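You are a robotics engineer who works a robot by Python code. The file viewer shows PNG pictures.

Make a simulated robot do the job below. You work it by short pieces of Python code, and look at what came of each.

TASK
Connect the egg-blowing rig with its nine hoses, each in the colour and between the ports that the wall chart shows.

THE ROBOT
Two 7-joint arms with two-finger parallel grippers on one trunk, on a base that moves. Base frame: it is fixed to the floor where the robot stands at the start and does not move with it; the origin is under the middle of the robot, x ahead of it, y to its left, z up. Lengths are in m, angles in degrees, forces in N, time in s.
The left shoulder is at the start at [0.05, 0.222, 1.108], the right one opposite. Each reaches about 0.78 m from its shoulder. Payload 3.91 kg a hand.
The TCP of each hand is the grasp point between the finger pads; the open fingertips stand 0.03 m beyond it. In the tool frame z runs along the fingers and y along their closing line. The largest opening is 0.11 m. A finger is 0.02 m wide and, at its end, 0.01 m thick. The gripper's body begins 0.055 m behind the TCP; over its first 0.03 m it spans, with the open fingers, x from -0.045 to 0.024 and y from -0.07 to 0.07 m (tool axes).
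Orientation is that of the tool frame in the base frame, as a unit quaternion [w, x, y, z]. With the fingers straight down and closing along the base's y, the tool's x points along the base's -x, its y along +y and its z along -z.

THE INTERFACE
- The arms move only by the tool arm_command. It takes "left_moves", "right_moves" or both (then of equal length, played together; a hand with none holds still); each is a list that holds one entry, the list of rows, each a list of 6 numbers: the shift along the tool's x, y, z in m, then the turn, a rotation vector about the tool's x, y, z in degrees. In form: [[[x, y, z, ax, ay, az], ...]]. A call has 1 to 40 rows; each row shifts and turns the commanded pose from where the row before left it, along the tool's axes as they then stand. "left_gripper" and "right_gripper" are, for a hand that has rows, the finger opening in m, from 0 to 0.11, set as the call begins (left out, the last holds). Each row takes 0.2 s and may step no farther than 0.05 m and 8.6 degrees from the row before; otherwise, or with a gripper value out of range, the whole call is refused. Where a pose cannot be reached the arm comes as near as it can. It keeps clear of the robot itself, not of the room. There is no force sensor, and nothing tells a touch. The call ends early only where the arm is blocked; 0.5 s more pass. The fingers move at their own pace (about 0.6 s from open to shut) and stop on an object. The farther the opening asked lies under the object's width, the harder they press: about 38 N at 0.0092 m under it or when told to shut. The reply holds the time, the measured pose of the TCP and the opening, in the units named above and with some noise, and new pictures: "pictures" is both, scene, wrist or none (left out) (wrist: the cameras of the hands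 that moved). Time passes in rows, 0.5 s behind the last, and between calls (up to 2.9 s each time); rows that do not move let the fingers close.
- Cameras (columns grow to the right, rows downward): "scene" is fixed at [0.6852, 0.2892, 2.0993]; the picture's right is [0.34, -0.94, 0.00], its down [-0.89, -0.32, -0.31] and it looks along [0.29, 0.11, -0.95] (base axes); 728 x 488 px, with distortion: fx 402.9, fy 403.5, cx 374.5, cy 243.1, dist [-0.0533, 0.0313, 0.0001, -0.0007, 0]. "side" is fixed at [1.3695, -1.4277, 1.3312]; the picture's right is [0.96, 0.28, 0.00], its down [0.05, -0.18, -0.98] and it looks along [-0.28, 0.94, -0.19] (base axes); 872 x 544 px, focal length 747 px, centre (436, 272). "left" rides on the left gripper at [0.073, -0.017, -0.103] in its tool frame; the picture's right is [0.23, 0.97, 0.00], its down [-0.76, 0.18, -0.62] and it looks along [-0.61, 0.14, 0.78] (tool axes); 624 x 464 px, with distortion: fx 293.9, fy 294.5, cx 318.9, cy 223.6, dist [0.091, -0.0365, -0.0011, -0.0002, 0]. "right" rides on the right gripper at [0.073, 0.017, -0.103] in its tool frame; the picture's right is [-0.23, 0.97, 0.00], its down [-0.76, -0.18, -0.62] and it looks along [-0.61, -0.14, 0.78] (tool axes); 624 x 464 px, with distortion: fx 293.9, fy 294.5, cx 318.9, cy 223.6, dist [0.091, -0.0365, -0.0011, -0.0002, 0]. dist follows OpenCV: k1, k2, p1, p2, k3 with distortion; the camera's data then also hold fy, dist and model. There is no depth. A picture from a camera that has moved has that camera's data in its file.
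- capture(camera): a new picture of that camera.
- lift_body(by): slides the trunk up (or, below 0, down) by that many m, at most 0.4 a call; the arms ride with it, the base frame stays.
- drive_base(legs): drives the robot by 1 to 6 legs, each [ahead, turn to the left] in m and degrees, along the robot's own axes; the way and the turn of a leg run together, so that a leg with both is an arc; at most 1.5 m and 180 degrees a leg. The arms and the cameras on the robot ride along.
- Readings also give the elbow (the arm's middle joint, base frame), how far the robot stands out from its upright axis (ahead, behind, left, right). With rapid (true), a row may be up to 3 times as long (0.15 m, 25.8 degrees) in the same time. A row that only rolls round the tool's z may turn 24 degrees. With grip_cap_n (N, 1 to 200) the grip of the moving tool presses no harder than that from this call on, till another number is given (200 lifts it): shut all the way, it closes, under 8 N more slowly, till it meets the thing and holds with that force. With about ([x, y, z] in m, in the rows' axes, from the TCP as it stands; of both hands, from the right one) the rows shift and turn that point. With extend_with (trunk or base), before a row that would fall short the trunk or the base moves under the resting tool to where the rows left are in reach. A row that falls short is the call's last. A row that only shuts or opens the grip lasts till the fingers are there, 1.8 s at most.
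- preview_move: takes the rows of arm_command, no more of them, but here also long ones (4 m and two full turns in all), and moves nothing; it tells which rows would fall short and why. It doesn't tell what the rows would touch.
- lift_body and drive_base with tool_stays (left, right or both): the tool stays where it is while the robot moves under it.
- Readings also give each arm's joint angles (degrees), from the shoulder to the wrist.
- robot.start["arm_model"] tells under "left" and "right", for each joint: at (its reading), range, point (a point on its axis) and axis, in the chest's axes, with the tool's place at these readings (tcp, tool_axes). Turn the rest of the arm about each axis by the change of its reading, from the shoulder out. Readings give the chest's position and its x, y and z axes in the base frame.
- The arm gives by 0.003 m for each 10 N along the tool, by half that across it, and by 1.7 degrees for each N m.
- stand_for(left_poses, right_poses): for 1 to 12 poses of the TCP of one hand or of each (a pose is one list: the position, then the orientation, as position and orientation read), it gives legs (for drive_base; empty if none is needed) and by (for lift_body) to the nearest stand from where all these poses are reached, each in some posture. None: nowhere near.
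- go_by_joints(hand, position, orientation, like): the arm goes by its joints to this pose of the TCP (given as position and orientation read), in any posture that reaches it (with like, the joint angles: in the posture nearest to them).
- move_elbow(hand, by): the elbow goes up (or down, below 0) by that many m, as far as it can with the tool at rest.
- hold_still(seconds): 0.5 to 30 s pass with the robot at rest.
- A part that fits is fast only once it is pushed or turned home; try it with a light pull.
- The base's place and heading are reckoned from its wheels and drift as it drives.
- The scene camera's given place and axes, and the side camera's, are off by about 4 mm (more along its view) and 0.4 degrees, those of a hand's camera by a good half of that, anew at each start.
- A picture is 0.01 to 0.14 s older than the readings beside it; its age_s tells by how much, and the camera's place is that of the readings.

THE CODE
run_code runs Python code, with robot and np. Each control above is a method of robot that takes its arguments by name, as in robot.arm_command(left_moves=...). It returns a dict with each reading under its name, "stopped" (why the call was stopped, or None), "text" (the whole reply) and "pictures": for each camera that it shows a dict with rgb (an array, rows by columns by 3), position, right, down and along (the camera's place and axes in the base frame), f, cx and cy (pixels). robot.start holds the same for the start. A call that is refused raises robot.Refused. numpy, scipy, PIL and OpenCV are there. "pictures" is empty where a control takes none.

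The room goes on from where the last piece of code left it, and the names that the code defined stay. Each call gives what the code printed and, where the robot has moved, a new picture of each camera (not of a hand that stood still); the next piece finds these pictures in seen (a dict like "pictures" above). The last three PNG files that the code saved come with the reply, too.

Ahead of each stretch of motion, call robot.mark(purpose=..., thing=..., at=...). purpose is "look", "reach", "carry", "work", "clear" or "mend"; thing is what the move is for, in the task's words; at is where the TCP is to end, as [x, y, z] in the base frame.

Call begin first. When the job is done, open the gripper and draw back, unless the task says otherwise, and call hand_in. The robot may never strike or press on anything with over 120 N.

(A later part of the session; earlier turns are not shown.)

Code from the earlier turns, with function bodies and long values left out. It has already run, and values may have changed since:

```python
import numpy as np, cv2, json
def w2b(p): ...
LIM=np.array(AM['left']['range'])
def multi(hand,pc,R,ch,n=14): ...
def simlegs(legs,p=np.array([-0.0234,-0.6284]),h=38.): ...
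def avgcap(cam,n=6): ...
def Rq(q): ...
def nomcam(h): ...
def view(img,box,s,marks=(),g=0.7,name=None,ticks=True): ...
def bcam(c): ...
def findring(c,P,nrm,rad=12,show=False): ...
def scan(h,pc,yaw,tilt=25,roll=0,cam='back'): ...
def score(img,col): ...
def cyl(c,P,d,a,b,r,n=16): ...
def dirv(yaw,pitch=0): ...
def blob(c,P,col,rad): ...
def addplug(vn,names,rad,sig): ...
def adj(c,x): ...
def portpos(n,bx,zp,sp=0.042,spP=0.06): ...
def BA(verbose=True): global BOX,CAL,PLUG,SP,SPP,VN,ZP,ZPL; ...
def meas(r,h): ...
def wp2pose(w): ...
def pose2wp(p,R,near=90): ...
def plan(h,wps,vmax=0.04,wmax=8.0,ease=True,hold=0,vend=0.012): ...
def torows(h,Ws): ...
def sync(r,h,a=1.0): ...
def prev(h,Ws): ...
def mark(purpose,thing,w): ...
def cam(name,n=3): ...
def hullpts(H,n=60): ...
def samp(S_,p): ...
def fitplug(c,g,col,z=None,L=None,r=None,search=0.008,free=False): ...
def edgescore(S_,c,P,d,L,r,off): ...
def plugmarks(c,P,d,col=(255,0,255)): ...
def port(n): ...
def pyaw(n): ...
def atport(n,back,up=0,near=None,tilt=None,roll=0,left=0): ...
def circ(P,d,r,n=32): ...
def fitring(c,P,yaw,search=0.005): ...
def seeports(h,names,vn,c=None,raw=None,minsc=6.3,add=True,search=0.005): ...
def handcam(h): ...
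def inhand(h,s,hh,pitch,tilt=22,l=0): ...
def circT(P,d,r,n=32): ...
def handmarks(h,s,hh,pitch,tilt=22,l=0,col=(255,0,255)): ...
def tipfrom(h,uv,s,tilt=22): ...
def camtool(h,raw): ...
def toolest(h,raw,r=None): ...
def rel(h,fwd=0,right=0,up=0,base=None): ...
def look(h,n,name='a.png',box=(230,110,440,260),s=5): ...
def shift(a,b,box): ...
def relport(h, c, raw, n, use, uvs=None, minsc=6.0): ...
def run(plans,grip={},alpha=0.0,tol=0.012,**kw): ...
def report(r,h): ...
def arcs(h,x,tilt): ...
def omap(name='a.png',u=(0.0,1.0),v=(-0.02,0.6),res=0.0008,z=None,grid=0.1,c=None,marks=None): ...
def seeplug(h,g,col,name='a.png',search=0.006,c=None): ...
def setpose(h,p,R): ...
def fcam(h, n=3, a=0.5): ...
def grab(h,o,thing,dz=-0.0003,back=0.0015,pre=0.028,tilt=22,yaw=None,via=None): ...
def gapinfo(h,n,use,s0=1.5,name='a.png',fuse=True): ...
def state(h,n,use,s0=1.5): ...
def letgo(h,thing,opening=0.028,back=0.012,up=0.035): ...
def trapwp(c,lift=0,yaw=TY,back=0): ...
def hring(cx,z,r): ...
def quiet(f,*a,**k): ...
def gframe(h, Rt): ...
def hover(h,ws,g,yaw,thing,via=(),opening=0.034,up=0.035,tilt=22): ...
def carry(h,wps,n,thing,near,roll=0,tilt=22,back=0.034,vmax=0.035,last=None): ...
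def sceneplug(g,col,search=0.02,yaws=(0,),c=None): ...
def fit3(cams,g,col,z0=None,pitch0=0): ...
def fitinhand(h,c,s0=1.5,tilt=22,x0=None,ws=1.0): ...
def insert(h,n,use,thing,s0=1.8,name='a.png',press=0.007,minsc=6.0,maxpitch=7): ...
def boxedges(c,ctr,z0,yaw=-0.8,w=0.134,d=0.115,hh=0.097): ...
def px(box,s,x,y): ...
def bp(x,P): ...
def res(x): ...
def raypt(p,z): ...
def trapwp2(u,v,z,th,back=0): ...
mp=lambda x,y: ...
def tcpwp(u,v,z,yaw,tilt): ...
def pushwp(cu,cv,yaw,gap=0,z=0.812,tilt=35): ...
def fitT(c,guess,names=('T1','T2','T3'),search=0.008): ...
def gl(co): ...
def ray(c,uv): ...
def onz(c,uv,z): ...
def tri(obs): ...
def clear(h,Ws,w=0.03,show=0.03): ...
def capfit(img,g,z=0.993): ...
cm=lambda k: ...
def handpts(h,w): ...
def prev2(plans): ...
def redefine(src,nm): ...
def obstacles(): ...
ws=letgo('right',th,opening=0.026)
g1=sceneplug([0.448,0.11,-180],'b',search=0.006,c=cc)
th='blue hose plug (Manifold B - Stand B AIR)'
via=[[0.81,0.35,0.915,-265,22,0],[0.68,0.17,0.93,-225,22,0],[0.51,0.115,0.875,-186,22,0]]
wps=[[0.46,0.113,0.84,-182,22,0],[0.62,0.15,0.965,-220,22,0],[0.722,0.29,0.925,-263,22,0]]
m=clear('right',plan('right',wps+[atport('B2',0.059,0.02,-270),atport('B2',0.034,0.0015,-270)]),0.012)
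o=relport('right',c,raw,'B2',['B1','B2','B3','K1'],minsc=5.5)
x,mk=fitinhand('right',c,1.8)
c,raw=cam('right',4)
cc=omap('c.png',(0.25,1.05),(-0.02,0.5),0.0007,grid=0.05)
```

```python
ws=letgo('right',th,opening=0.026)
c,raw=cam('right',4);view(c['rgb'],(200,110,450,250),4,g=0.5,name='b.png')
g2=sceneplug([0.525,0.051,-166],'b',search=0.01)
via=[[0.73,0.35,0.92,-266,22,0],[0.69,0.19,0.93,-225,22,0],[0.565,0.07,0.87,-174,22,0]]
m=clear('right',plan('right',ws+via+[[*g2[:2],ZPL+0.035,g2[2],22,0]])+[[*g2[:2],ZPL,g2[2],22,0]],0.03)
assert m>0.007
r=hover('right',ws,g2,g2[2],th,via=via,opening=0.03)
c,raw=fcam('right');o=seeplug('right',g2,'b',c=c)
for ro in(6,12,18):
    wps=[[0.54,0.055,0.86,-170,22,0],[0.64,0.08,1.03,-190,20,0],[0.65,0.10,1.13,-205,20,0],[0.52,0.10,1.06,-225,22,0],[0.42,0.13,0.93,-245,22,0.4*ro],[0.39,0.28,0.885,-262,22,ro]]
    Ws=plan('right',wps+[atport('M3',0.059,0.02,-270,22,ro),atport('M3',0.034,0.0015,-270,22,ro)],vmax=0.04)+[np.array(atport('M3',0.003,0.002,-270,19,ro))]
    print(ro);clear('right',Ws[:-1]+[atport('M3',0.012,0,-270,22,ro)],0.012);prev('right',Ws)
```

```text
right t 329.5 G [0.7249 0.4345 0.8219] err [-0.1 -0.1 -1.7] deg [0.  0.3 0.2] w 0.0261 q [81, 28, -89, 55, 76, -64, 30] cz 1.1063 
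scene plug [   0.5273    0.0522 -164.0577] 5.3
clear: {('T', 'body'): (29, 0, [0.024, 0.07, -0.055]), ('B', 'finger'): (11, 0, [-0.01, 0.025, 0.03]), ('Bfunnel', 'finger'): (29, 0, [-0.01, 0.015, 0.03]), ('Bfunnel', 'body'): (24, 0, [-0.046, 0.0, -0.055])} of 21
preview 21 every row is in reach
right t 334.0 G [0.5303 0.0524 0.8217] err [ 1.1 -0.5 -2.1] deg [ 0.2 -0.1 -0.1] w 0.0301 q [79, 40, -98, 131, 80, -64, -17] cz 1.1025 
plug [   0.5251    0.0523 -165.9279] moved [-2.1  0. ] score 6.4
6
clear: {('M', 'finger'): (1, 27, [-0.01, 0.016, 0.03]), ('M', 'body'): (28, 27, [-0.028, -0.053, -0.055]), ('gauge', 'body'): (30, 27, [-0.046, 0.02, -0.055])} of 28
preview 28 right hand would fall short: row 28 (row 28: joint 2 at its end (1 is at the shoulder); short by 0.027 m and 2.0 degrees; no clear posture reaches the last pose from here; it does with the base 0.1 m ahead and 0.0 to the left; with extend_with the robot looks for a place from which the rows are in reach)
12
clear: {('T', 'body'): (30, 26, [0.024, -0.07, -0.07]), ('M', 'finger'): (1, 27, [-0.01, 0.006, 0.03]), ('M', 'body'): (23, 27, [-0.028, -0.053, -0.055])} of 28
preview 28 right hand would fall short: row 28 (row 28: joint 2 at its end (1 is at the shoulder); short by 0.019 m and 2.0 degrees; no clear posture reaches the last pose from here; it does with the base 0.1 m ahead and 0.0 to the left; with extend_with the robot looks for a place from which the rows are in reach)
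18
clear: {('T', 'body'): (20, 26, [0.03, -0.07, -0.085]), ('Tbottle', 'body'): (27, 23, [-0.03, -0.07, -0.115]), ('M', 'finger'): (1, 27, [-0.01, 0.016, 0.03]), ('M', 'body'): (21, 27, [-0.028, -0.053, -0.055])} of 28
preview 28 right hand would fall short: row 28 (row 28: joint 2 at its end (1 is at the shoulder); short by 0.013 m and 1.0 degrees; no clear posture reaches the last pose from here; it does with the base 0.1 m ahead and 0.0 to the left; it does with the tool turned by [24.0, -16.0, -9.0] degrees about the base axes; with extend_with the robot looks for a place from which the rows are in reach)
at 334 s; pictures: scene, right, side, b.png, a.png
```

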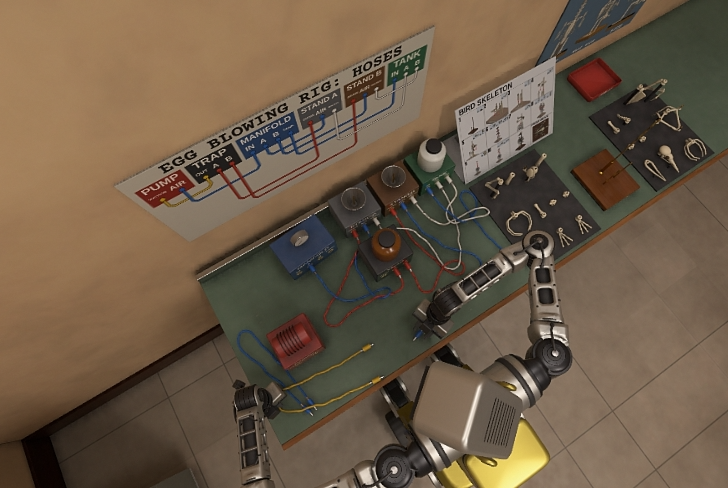

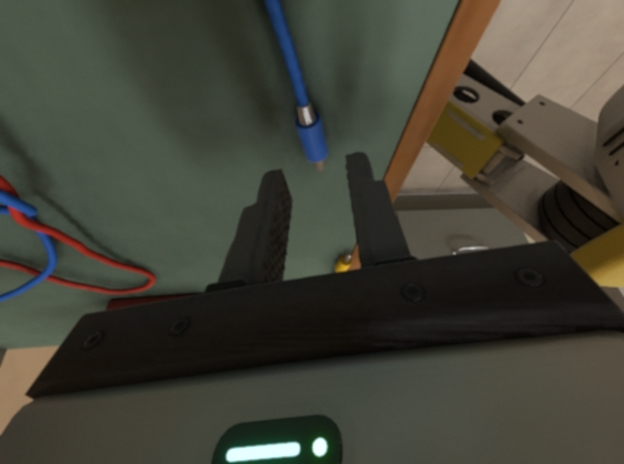

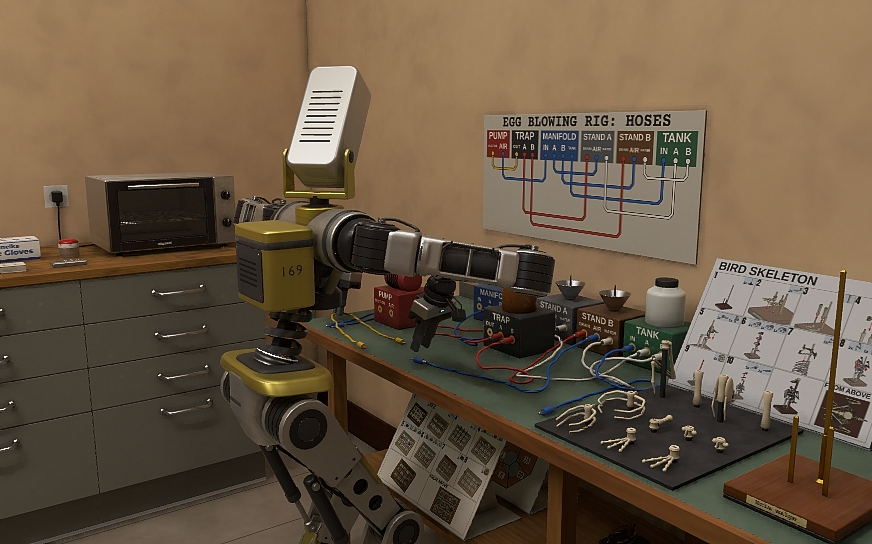

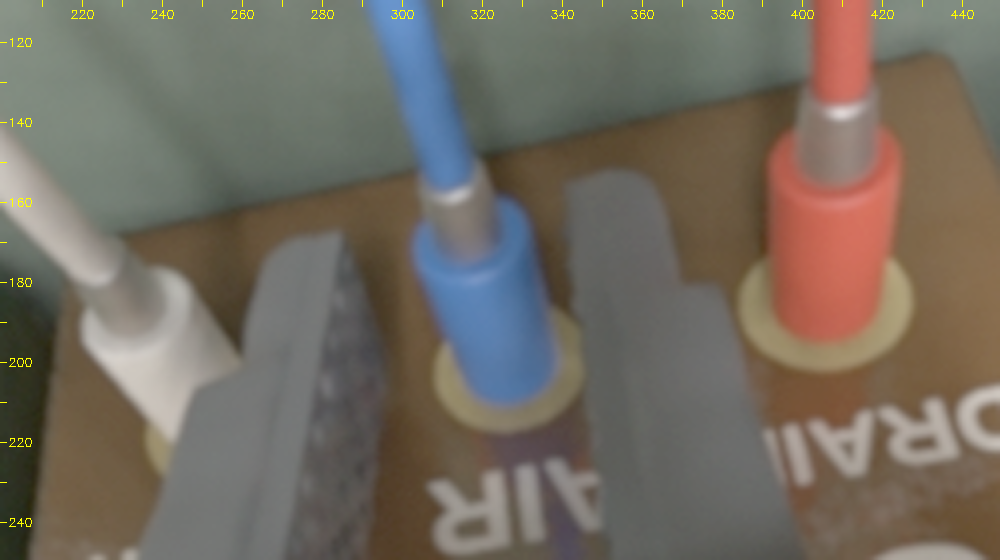

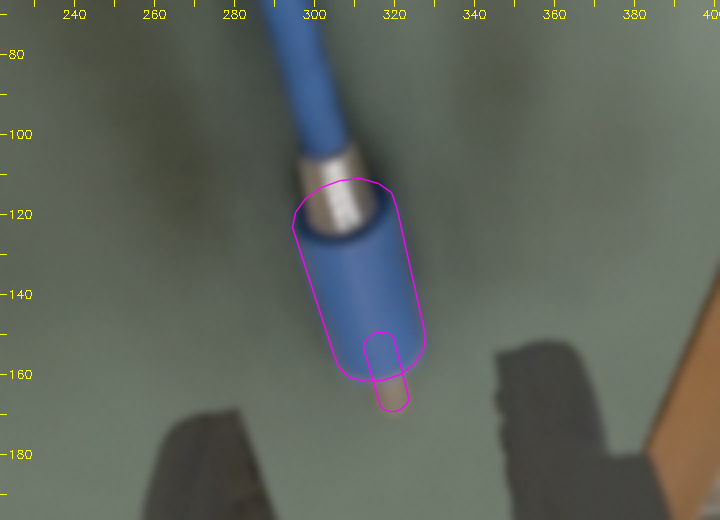

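```python
def m3path(ti,ro):
    return [[0.54,0.055,0.86,-170,ti,0],[0.64,0.08,1.03,-190,ti-4,0],[0.65,0.10,1.13,-205,ti-6,0],[0.52,0.10,1.06,-225,ti-3,0],[0.42,0.13,0.93,-245,ti,0.4*ro],[0.39,0.28,0.885,-262,ti,ro]]
for ti,ro in((30,14),(32,10),(32,16),(35,12)):
    Ws=plan('right',[[*o[:2],ZPL,o[2],ti,0]]+m3path(ti,ro)+[atport('M3',0.059,0.02,-270,ti,ro),atport('M3',0.034,0.0015,-270,ti,ro)],vmax=0.04)+[np.array(atport('M3',-0.003,0.002,-270,ti-3,ro))]
    print(ti,ro);clear('right',Ws[:-1]+[atport('M3',0.012,0,-270,ti,ro)],0.012);prev('right',Ws)
```

```text
30 14
clear: {('T', 'body'): (25, 28, [0.03, -0.07, -0.085]), ('M', 'finger'): (2, 29, [-0.01, 0.006, 0.03])} of 30
preview 30 every row is in reach
32 10
clear: {('T', 'body'): (30, 28, [0.03, -0.07, -0.085]), ('M', 'finger'): (2, 29, [-0.01, -0.006, 0.03])} of 30
preview 30 every row is in reach
32 16
clear: {('T', 'body'): (22, 28, [0.024, -0.07, -0.085]), ('M', 'finger'): (2, 29, [-0.01, 0.006, 0.03])} of 30
preview 30 every row is in reach
35 12
clear: {('T', 'body'): (27, 28, [0.03, -0.07, -0.085]), ('M', 'finger'): (2, 29, [-0.01, 0.006, 0.03])} of 30
preview 30 every row is in reach
at 334 s; pictures: scene, side
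```

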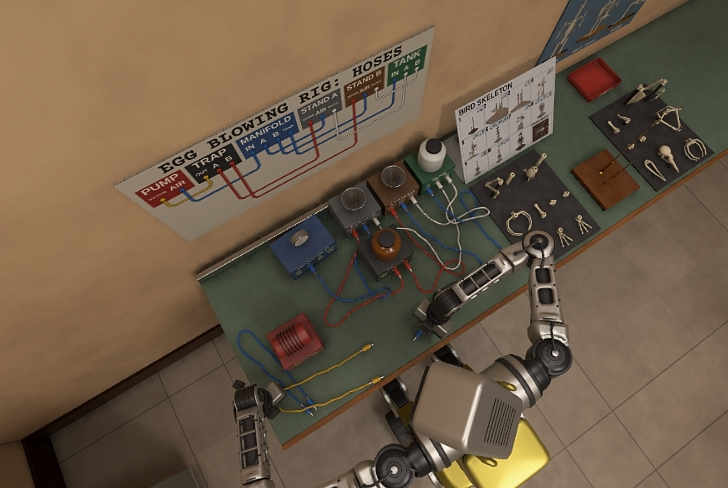

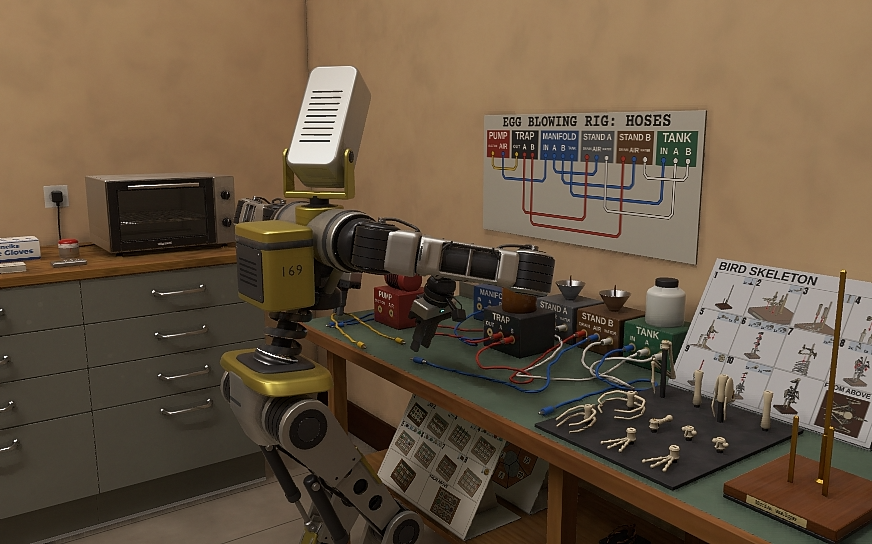

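```python
ti,ro=34,13
r=grab('right',o,th,pre=0.026,tilt=ti,dz=0.0017)
wps=m3path(ti,ro)
Ws=plan('right',wps+[atport('M3',0.059,0.02,-270,ti,ro),atport('M3',0.034,0.0015,-270,ti,ro)],vmax=0.035,vend=0.007)
assert prev('right',Ws)
k=int(np.argmin([np.linalg.norm(np.array(w[:3])-wps[4][:3]) for w in Ws]))
mark('carry',th,atport('M3',0.015,0.002,-270,ti,ro));r=run({'right':Ws[:k+1]})
cc=omap('c.png',(0.25,1.05),(-0.02,0.5),0.0007,grid=0.05)
cs=cam('side',4)[0];view(cs['rgb'],(410,270,650,420),5,g=0.6,name='b.png')
```

```text
right t 335.2 G [0.5258 0.0517 0.79  ] err [-0.8 -0.8 -0.6] deg [-0.2  0.2  0.2] w 0.0265 q [69, 48, -98, 127, 81, -50, -30] cz 1.1025 
right t 335.8 G [0.5258 0.0516 0.7899] err [-0.7 -0.9 -0.7] deg [-0.2  0.2  0.2] w 0.0123 q [69, 48, -98, 127, 81, -50, -30] cz 1.1025 
preview 32 every row is in reach
right t 340.8 G [0.4196 0.131  0.9279] err [ 1.  -0.6 -0.3] deg [0.2 0.3 0.1] w 0.0123 q [104, 11, -100, 126, 61, -72, 99] cz 1.1068
at 341 s; pictures: scene, right, side, c.png, b.png
```

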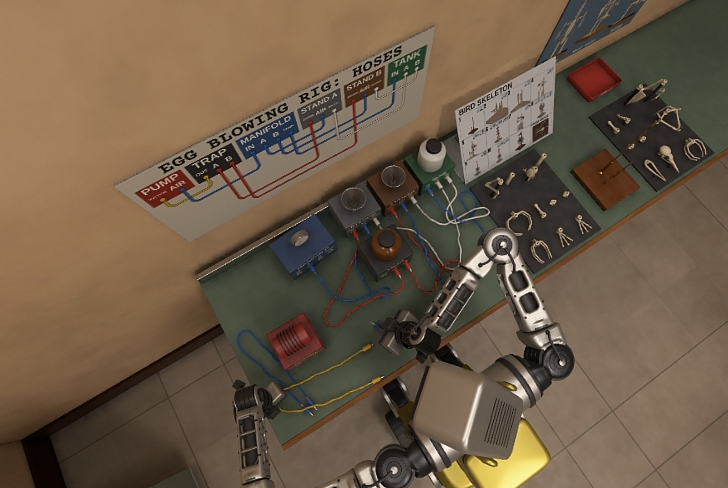

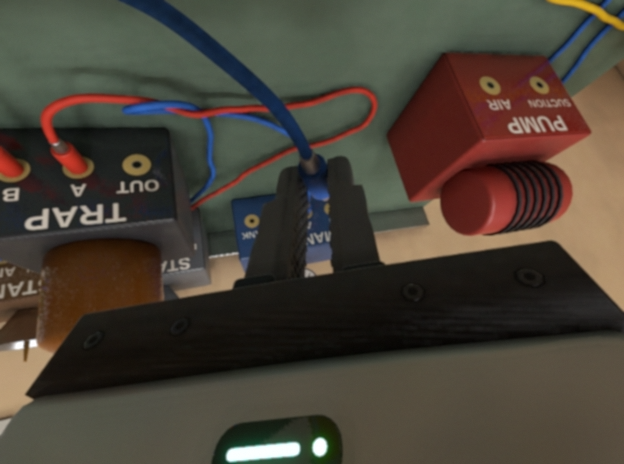

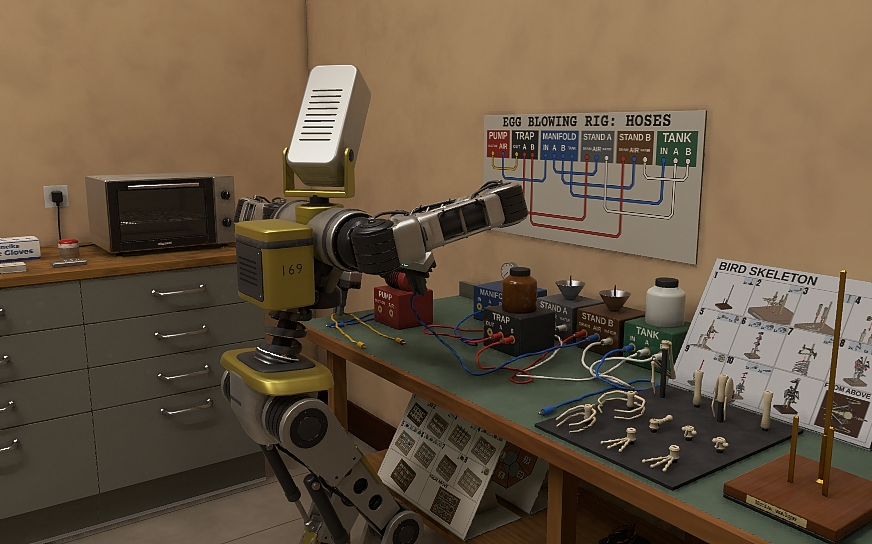

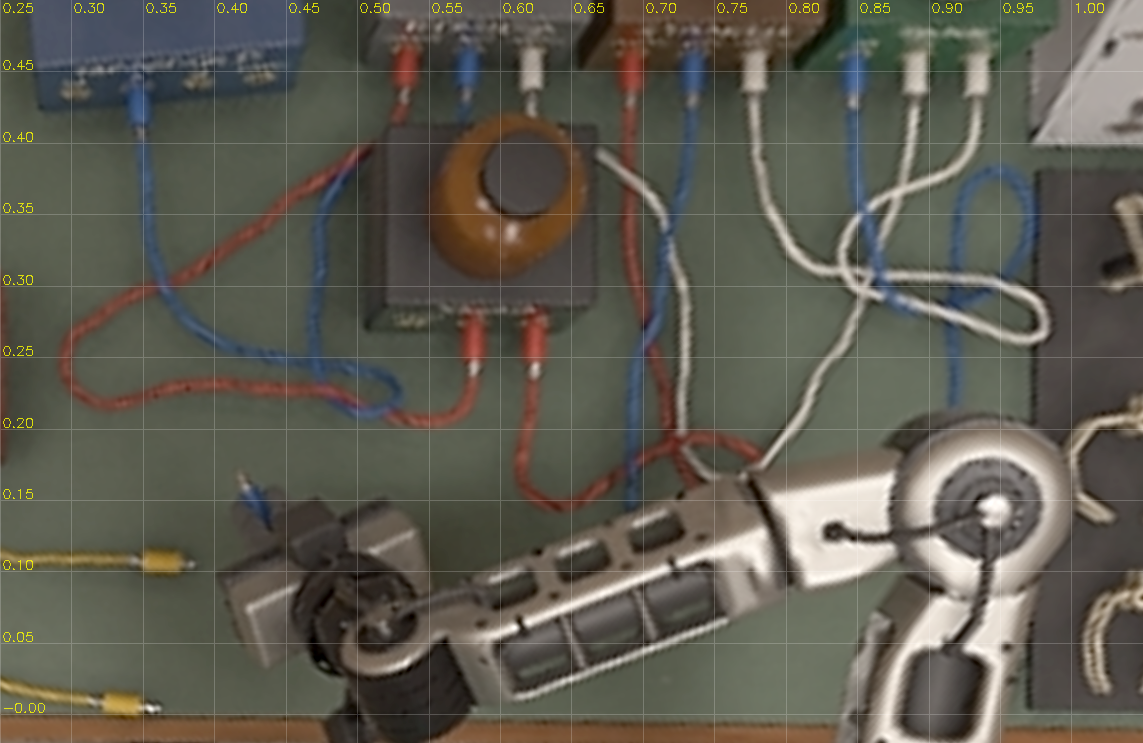

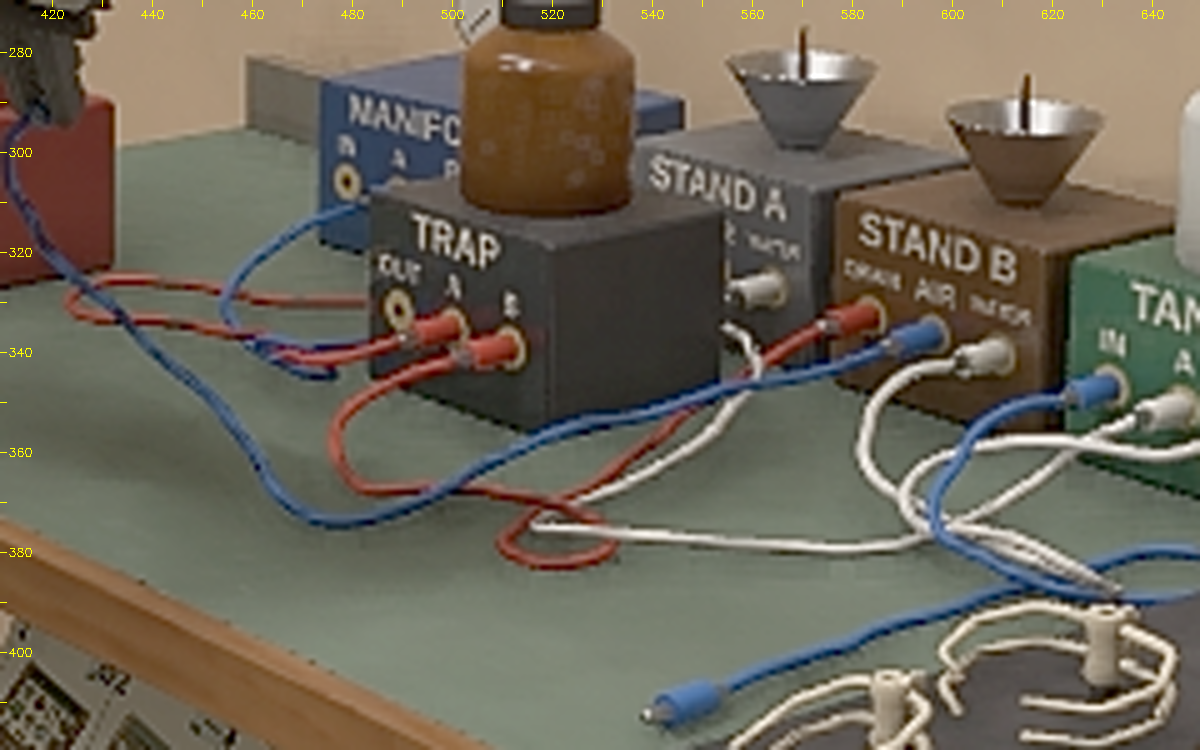

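```python
r=run({'right':Ws[k+1:]})
c,raw=cam('right',3);o=relport('right',c,raw,'M3',['M1','M2','M3','M4'],minsc=5.5);x,mk=fitinhand('right',c,1.8,tilt=ti)
view(c['rgb'],(285,135,350,240),5,mk,g=0.5,name='a.png')
cs=cam('side',4)[0];view(cs['rgb'],(410,270,650,420),5,g=0.6,name='b.png')
```

```text
right t 343.4 G [0.3908 0.3975 0.8208] err [ 1.1 -0.8 -2.1] deg [-0.1  0.3 -0.1] w 0.0123 q [83, -5, -104, 54, 66, -48, 72] cz 1.1081 
used ['M1', 'M2', 'M3', 'M4'] pose fix [ 0.31 -1.75 -1.92 -0.08 -0.06] sd [0.17 0.48 0.21] port in grip frame fwd,right,up [36.1 -0.3  0.1]
in hand s,h,pitch,l [ 1.67 -2.55  2.07  0.16] score 1.89
at 344 s; pictures: scene, right, side, a.png, b.png
```

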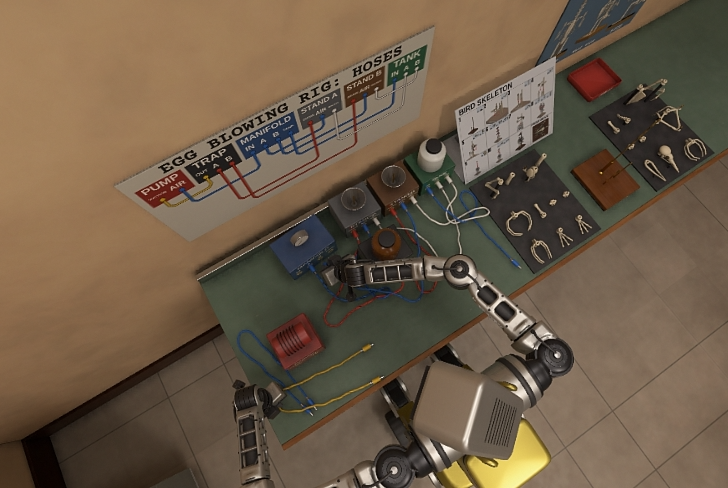

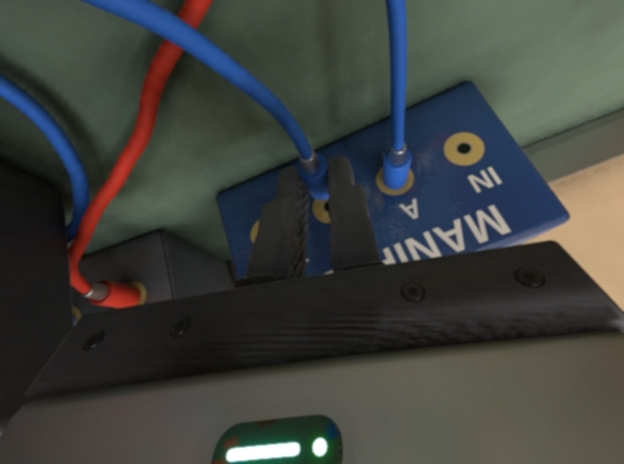

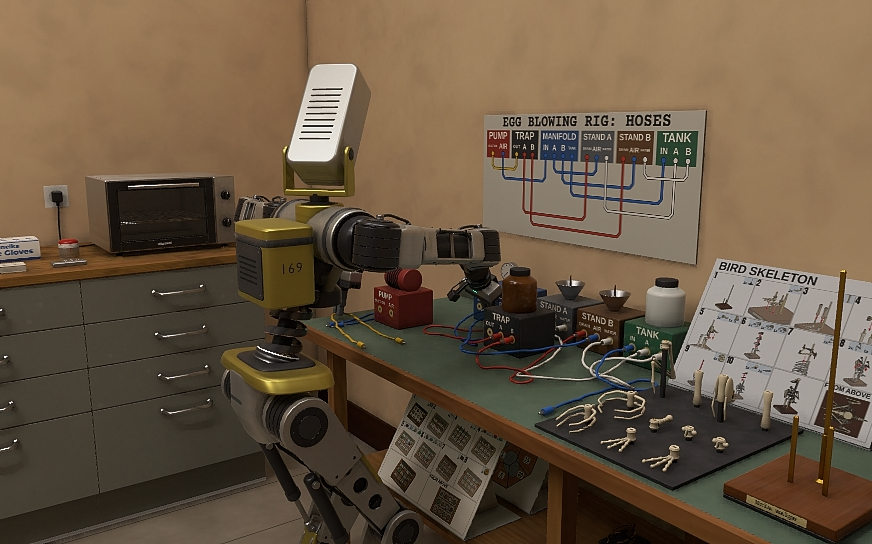

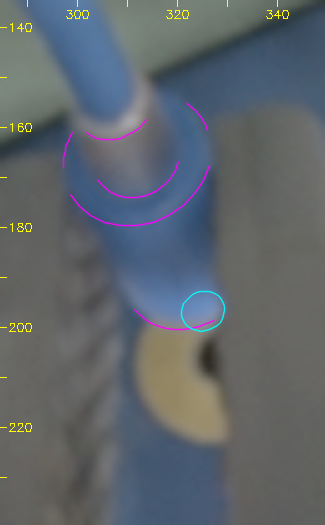

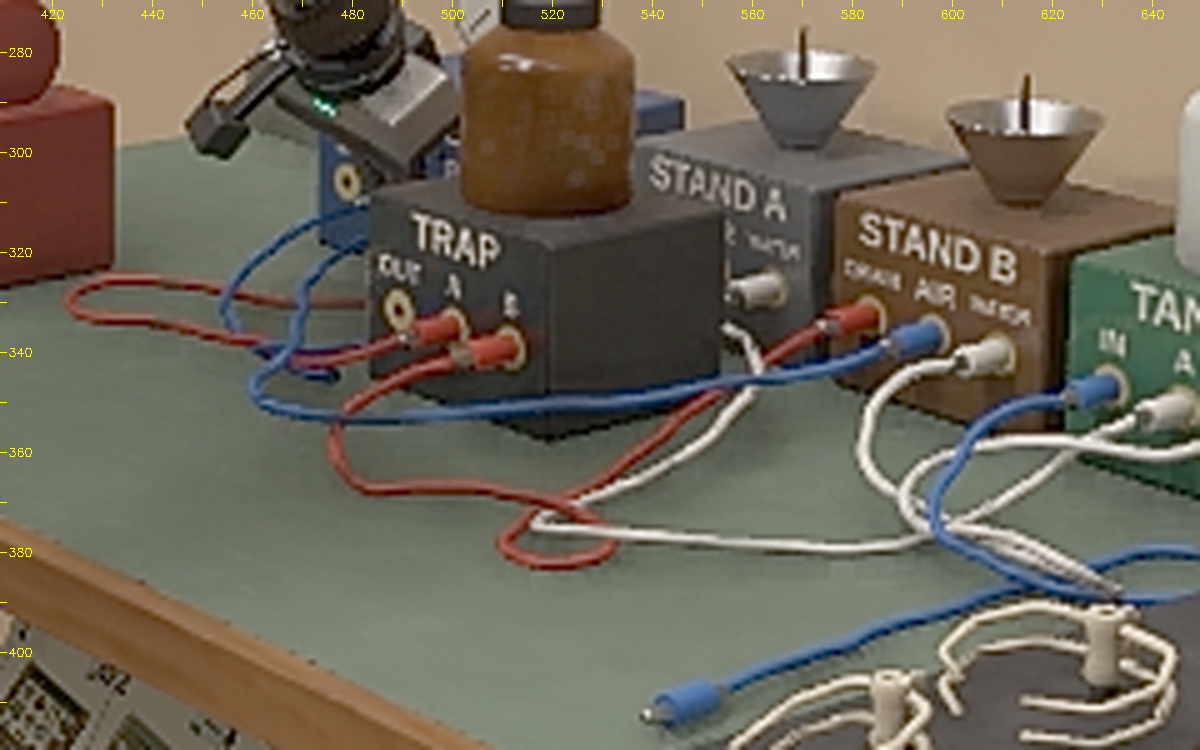

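```python
ok=insert('right','M3',['M1','M2','M3','M4'],th,minsc=5.5)
c,raw=cam('right',4);view(c['rgb'],(20,200,200,330),6,g=0.5,name='b.png')
```

```text
hand [ 1.7 -2.5  2.   0.2] port [36.1 -0.3  0. ] gap 8.0 right -0.5 up 4.0
hand [ 1.9 -2.7  0.2  0.1] port [31.4  1.1 -4.1] gap 3.0 right 0.9 up -0.0
   port [23.2  0.2 -4.2] shoulder gap 9.3 give 1.2
   port [15.7  0.6 -3.7] shoulder gap 1.8 give 6.7
   port [15.7  0.6 -3.5] shoulder gap 1.8 give -1.6
SEATED
at 348 s; pictures: scene, right, side, a.png, b.png
```

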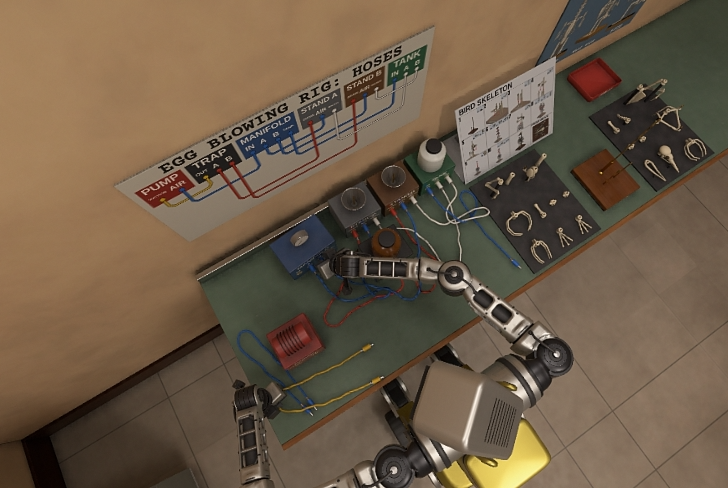

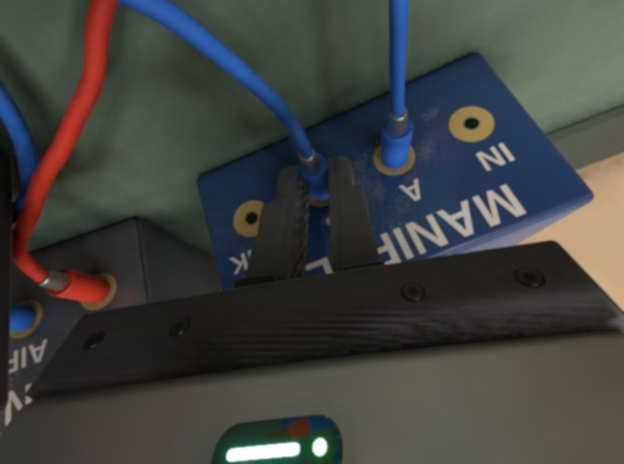

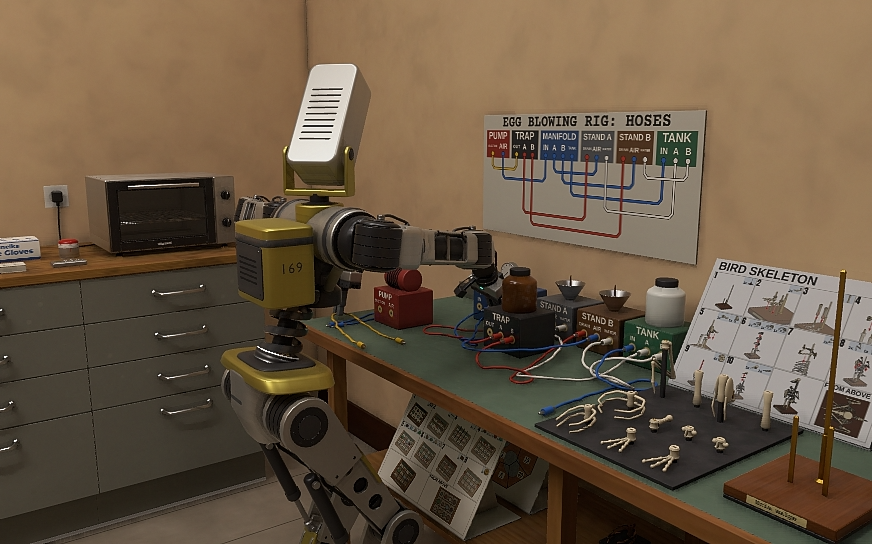

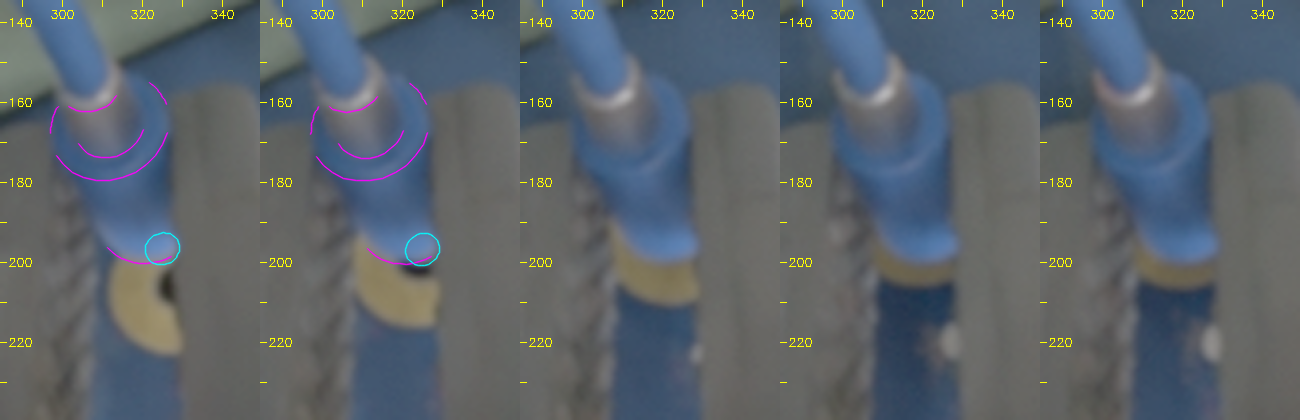

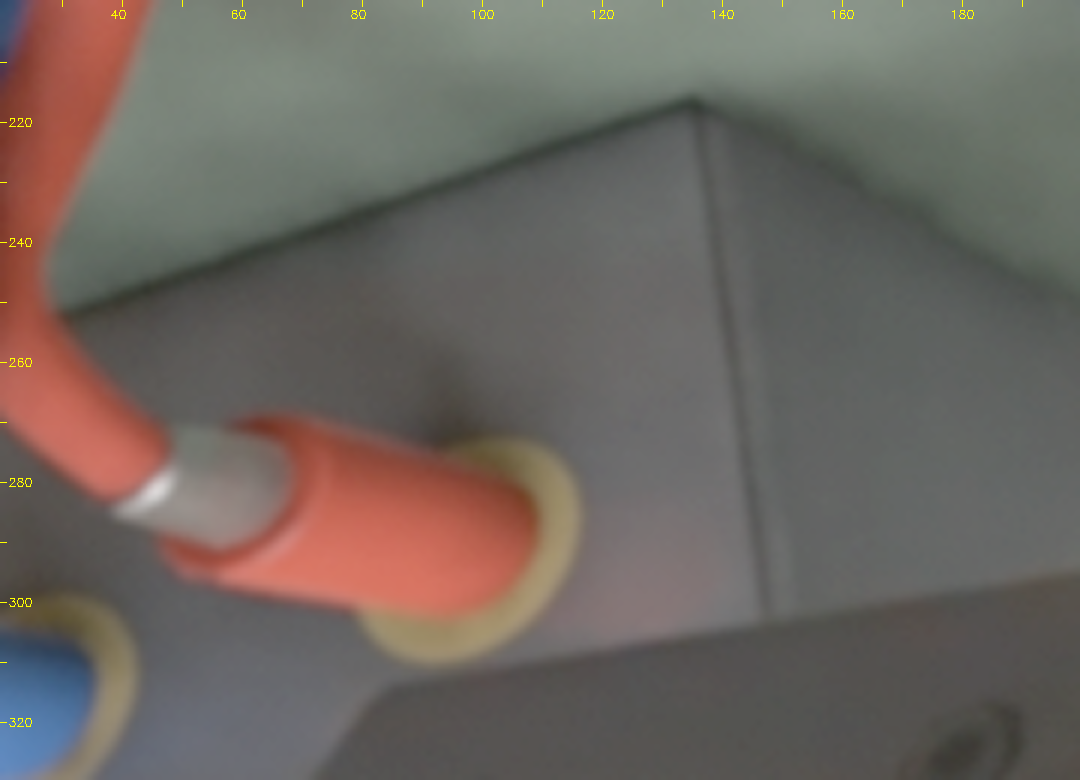

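```python
ws=letgo('right',th,opening=0.026)
c,raw=cam('right',4);view(c['rgb'],(220,100,500,250),4,g=0.5,name='b.png')
gR=sceneplug([0.938,0.068,-80],'b',search=0.01)
th='blue hose plug (Manifold TANK - Tank IN)'
via=[[0.395,0.33,0.91,-263,32,8],[0.50,0.16,0.95,-235,28,0],[0.74,0.10,0.94,-165,26,0],[0.91,0.08,0.88,-102,28,0]]
for y in(gR[2],-86,-92):
    Ws=plan('right',ws+via+[[*gR[:2],ZPL+0.035,y,30,0]])+[np.array([*gR[:2],ZPL,y,30,0])]
    print(y);clear('right',Ws,0.03);prev('right',Ws)
```

```text
right t 348.4 G [0.3901 0.4181 0.8253] err [ 1.   0.6 -0.7] deg [ 0.1 -0.3  0.1] w 0.0263 q [82, -10, -100, 42, 72, -48, 58] cz 1.1075 
scene plug [  0.9394   0.0681 -81.9143] 5.9
-81.91426488909742
clear: {('M', 'finger'): (9, 0, [-0.01, -0.025, 0.03]), ('ribs', 'finger'): (13, 30, [-0.01, 0.029, 0.0]), ('ribs', 'body'): (25, 30, [0.024, 0.053, -0.055])} of 31
preview 31 every row is in reach
-86
clear: {('M', 'finger'): (9, 0, [-0.01, -0.025, 0.03]), ('ribs', 'finger'): (12, 30, [-0.01, 0.029, 0.0]), ('ribs', 'body'): (24, 30, [0.093, 0.039, -0.09])} of 31
preview 31 every row is in reach
-92
clear: {('M', 'finger'): (9, 0, [-0.01, -0.025, 0.03]), ('ribs', 'finger'): (11, 30, [0.01, 0.029, 0.0]), ('ribs', 'body'): (21, 30, [0.093, 0.039, -0.09])} of 31
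preview 31 every row is in reach
at 348 s; pictures: scene, right, side, b.png
```

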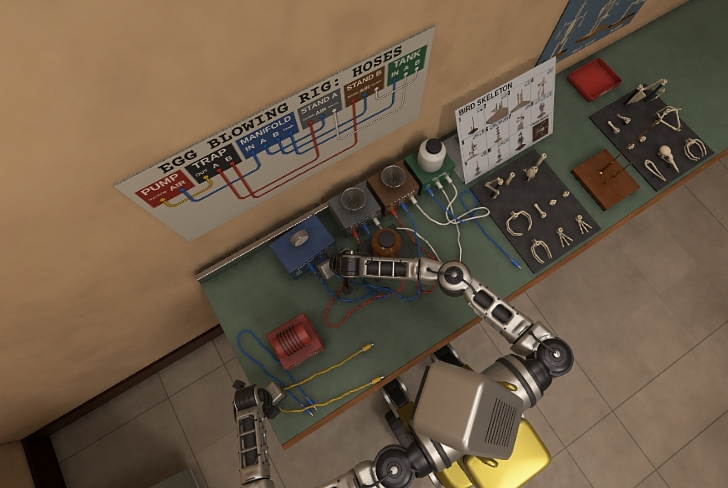

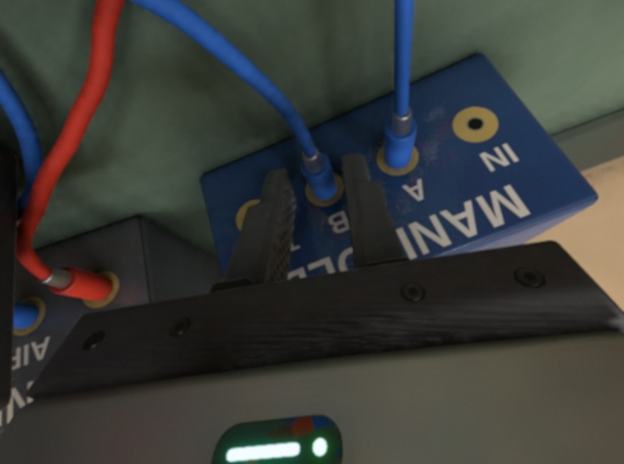

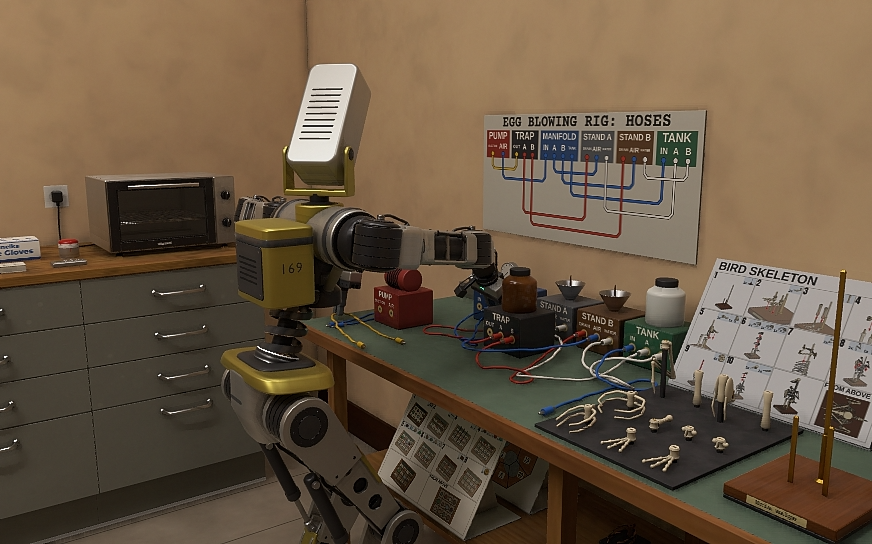

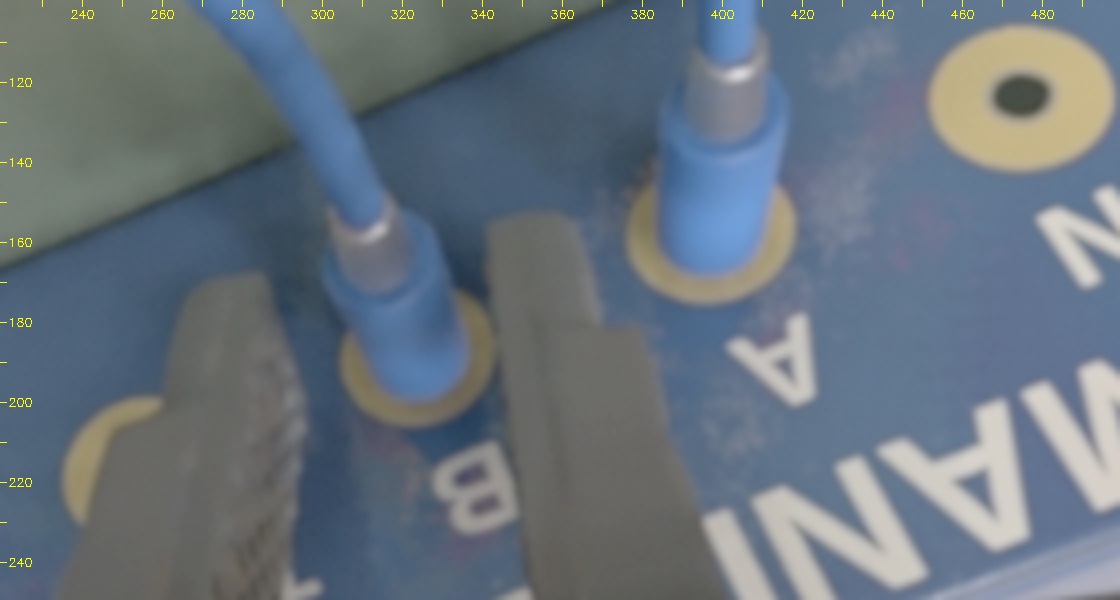

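```python
print(LIM)
r=hover('right',ws,gR,-85,th,via=via,opening=0.028,tilt=30)
cc=cam('scene',6)[0];gY1=sceneplug([0.335,0.008,-7],'y',search=0.01,c=cc);gY2=sceneplug([0.363,0.106,-3],'y',search=0.01,c=cc)
for ti in(22,):
    Ws=plan('left',[rel('left',up=0.04),[0.12,0.07,0.90,-55,18,0],[0.28,0.02,0.87,-15,ti,0],[*gY1[:2],ZPL+0.035,gY1[2],ti,0]])+[np.array([*gY1[:2],ZPL,gY1[2],ti,0])]
    clear('left',Ws,0.03);prev('left',Ws)
cc=omap('c.png',(0.0,0.8),(-0.04,0.5),0.0007,grid=0.05)
```

```text
[[ -66.  170.]
 [ -23.  147.]
 [-147.  147.]
 [   2.  144.]
 [-164.  164.]
 [-115.  115.]
 [-172.  172.]]
preview 31 every row is in reach
right t 354.8 G [0.94   0.0702 0.8237] err [ 1.   0.1 -0.1] deg [-0.1  0.2 -0.3] w 0.0285 q [90, 76, -109, 94, 95, -101, -167] cz 1.1091 
scene plug [ 0.3354  0.0076 -6.3729] 6.5
scene plug [ 0.3629  0.1069 -2.3863] 6.8
clear: {('P', 'body'): (28, 0, [0.024, 0.07, -0.055])} of 15
preview 15 left hand would fall short: row 12, 13, 14 (row 12: joint 4 at its end (1 is at the shoulder); short by 0.031 m and 4.0 degrees; another posture of the arm reaches the last pose; with extend_with the robot looks for a place from which the rows are in reach)
at 355 s; pictures: scene, right, side, c.png
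```

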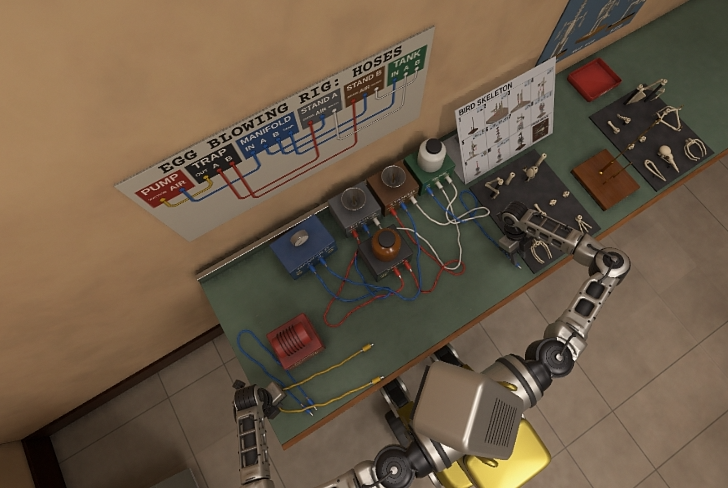

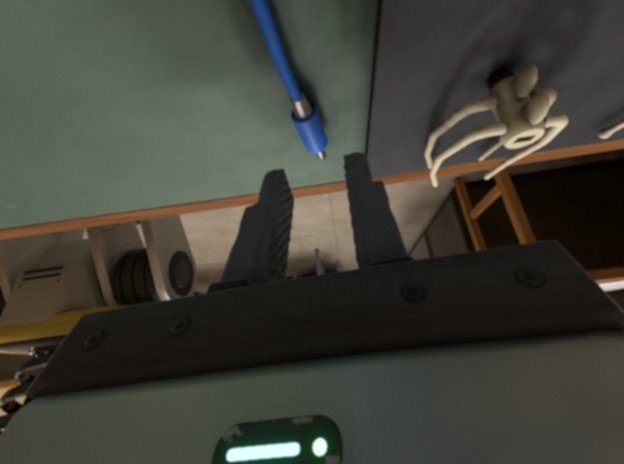

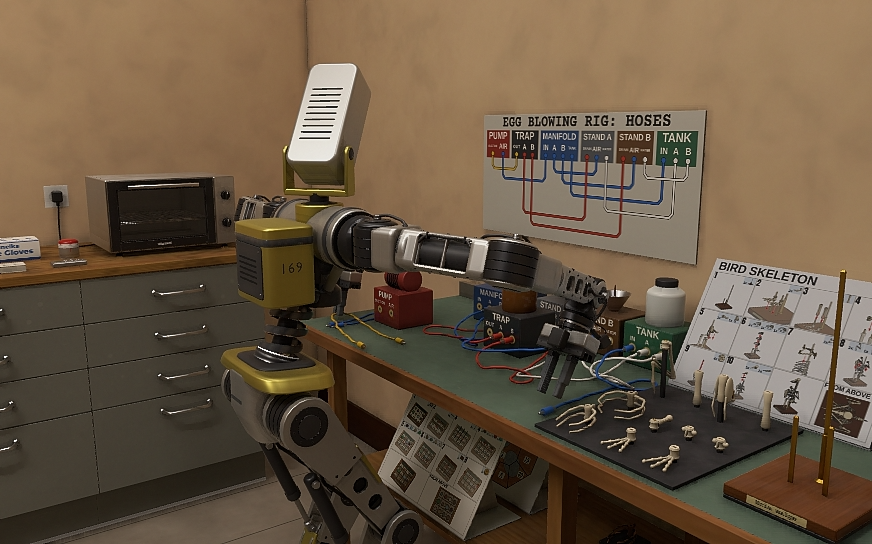

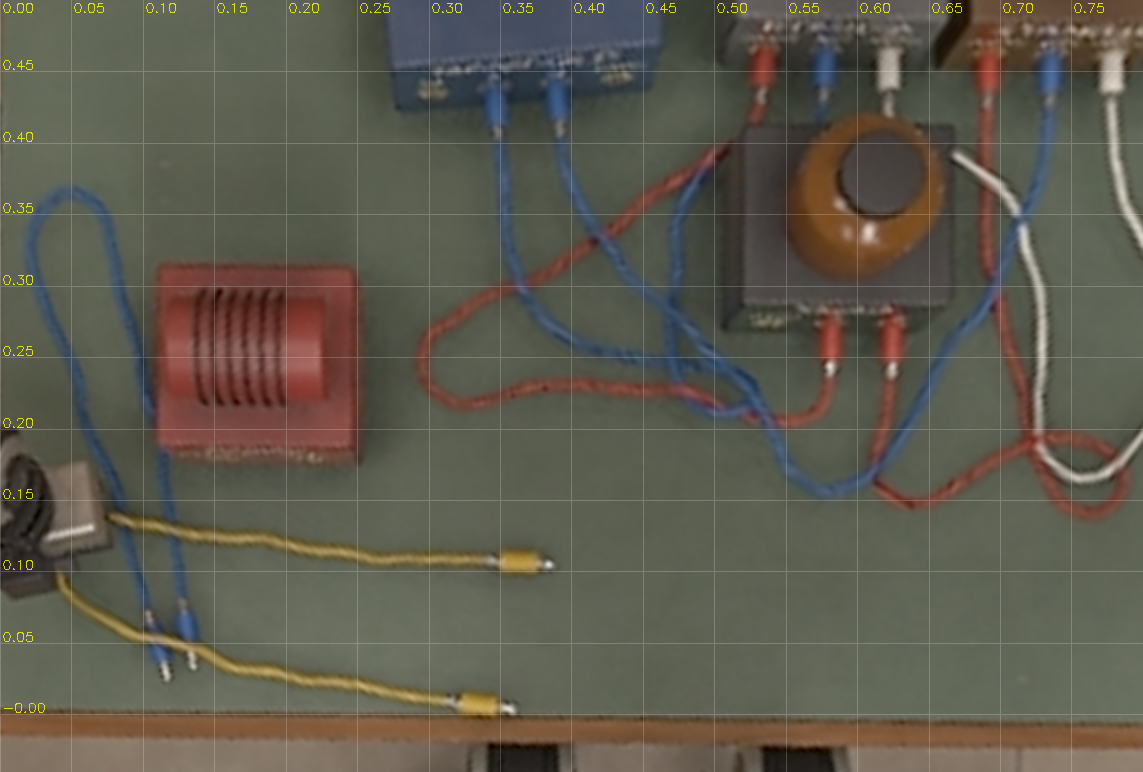

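```python
for ti,r1,r0 in((22,-14,0),(22,-14,-4),(26,-14,-3),(28,-12,0),(22,-16,-8)):
    Ws=plan('left',[rel('left',up=0.04),[0.12,0.075,0.895,-55,18,r1*0.5],[0.27,0.035,0.86,-15,ti,r1],[*gY1[:2],ZPL+0.03,gY1[2],ti,(r1+r0)/2]])+[np.array([*gY1[:2],ZPL+0.014,gY1[2],ti,r0]),np.array([*gY1[:2],ZPL,gY1[2],ti,r0])]
    print(ti,r1,r0);prev('left',Ws)
```

```text
22 -14 0
preview 17 left hand would fall short: row 16 (row 16: joint 4 at its end (1 is at the shoulder); short by 0.008 m and 4.0 degrees; another posture of the arm reaches the last pose; with extend_with the robot looks for a place from which the rows are in reach)
22 -14 -4
preview 17 every row is in reach
26 -14 -3
preview 17 every row is in reach
28 -12 0
preview 17 every row is in reach
22 -16 -8
preview 17 every row is in reach
at 355 s; pictures: scene, side
```

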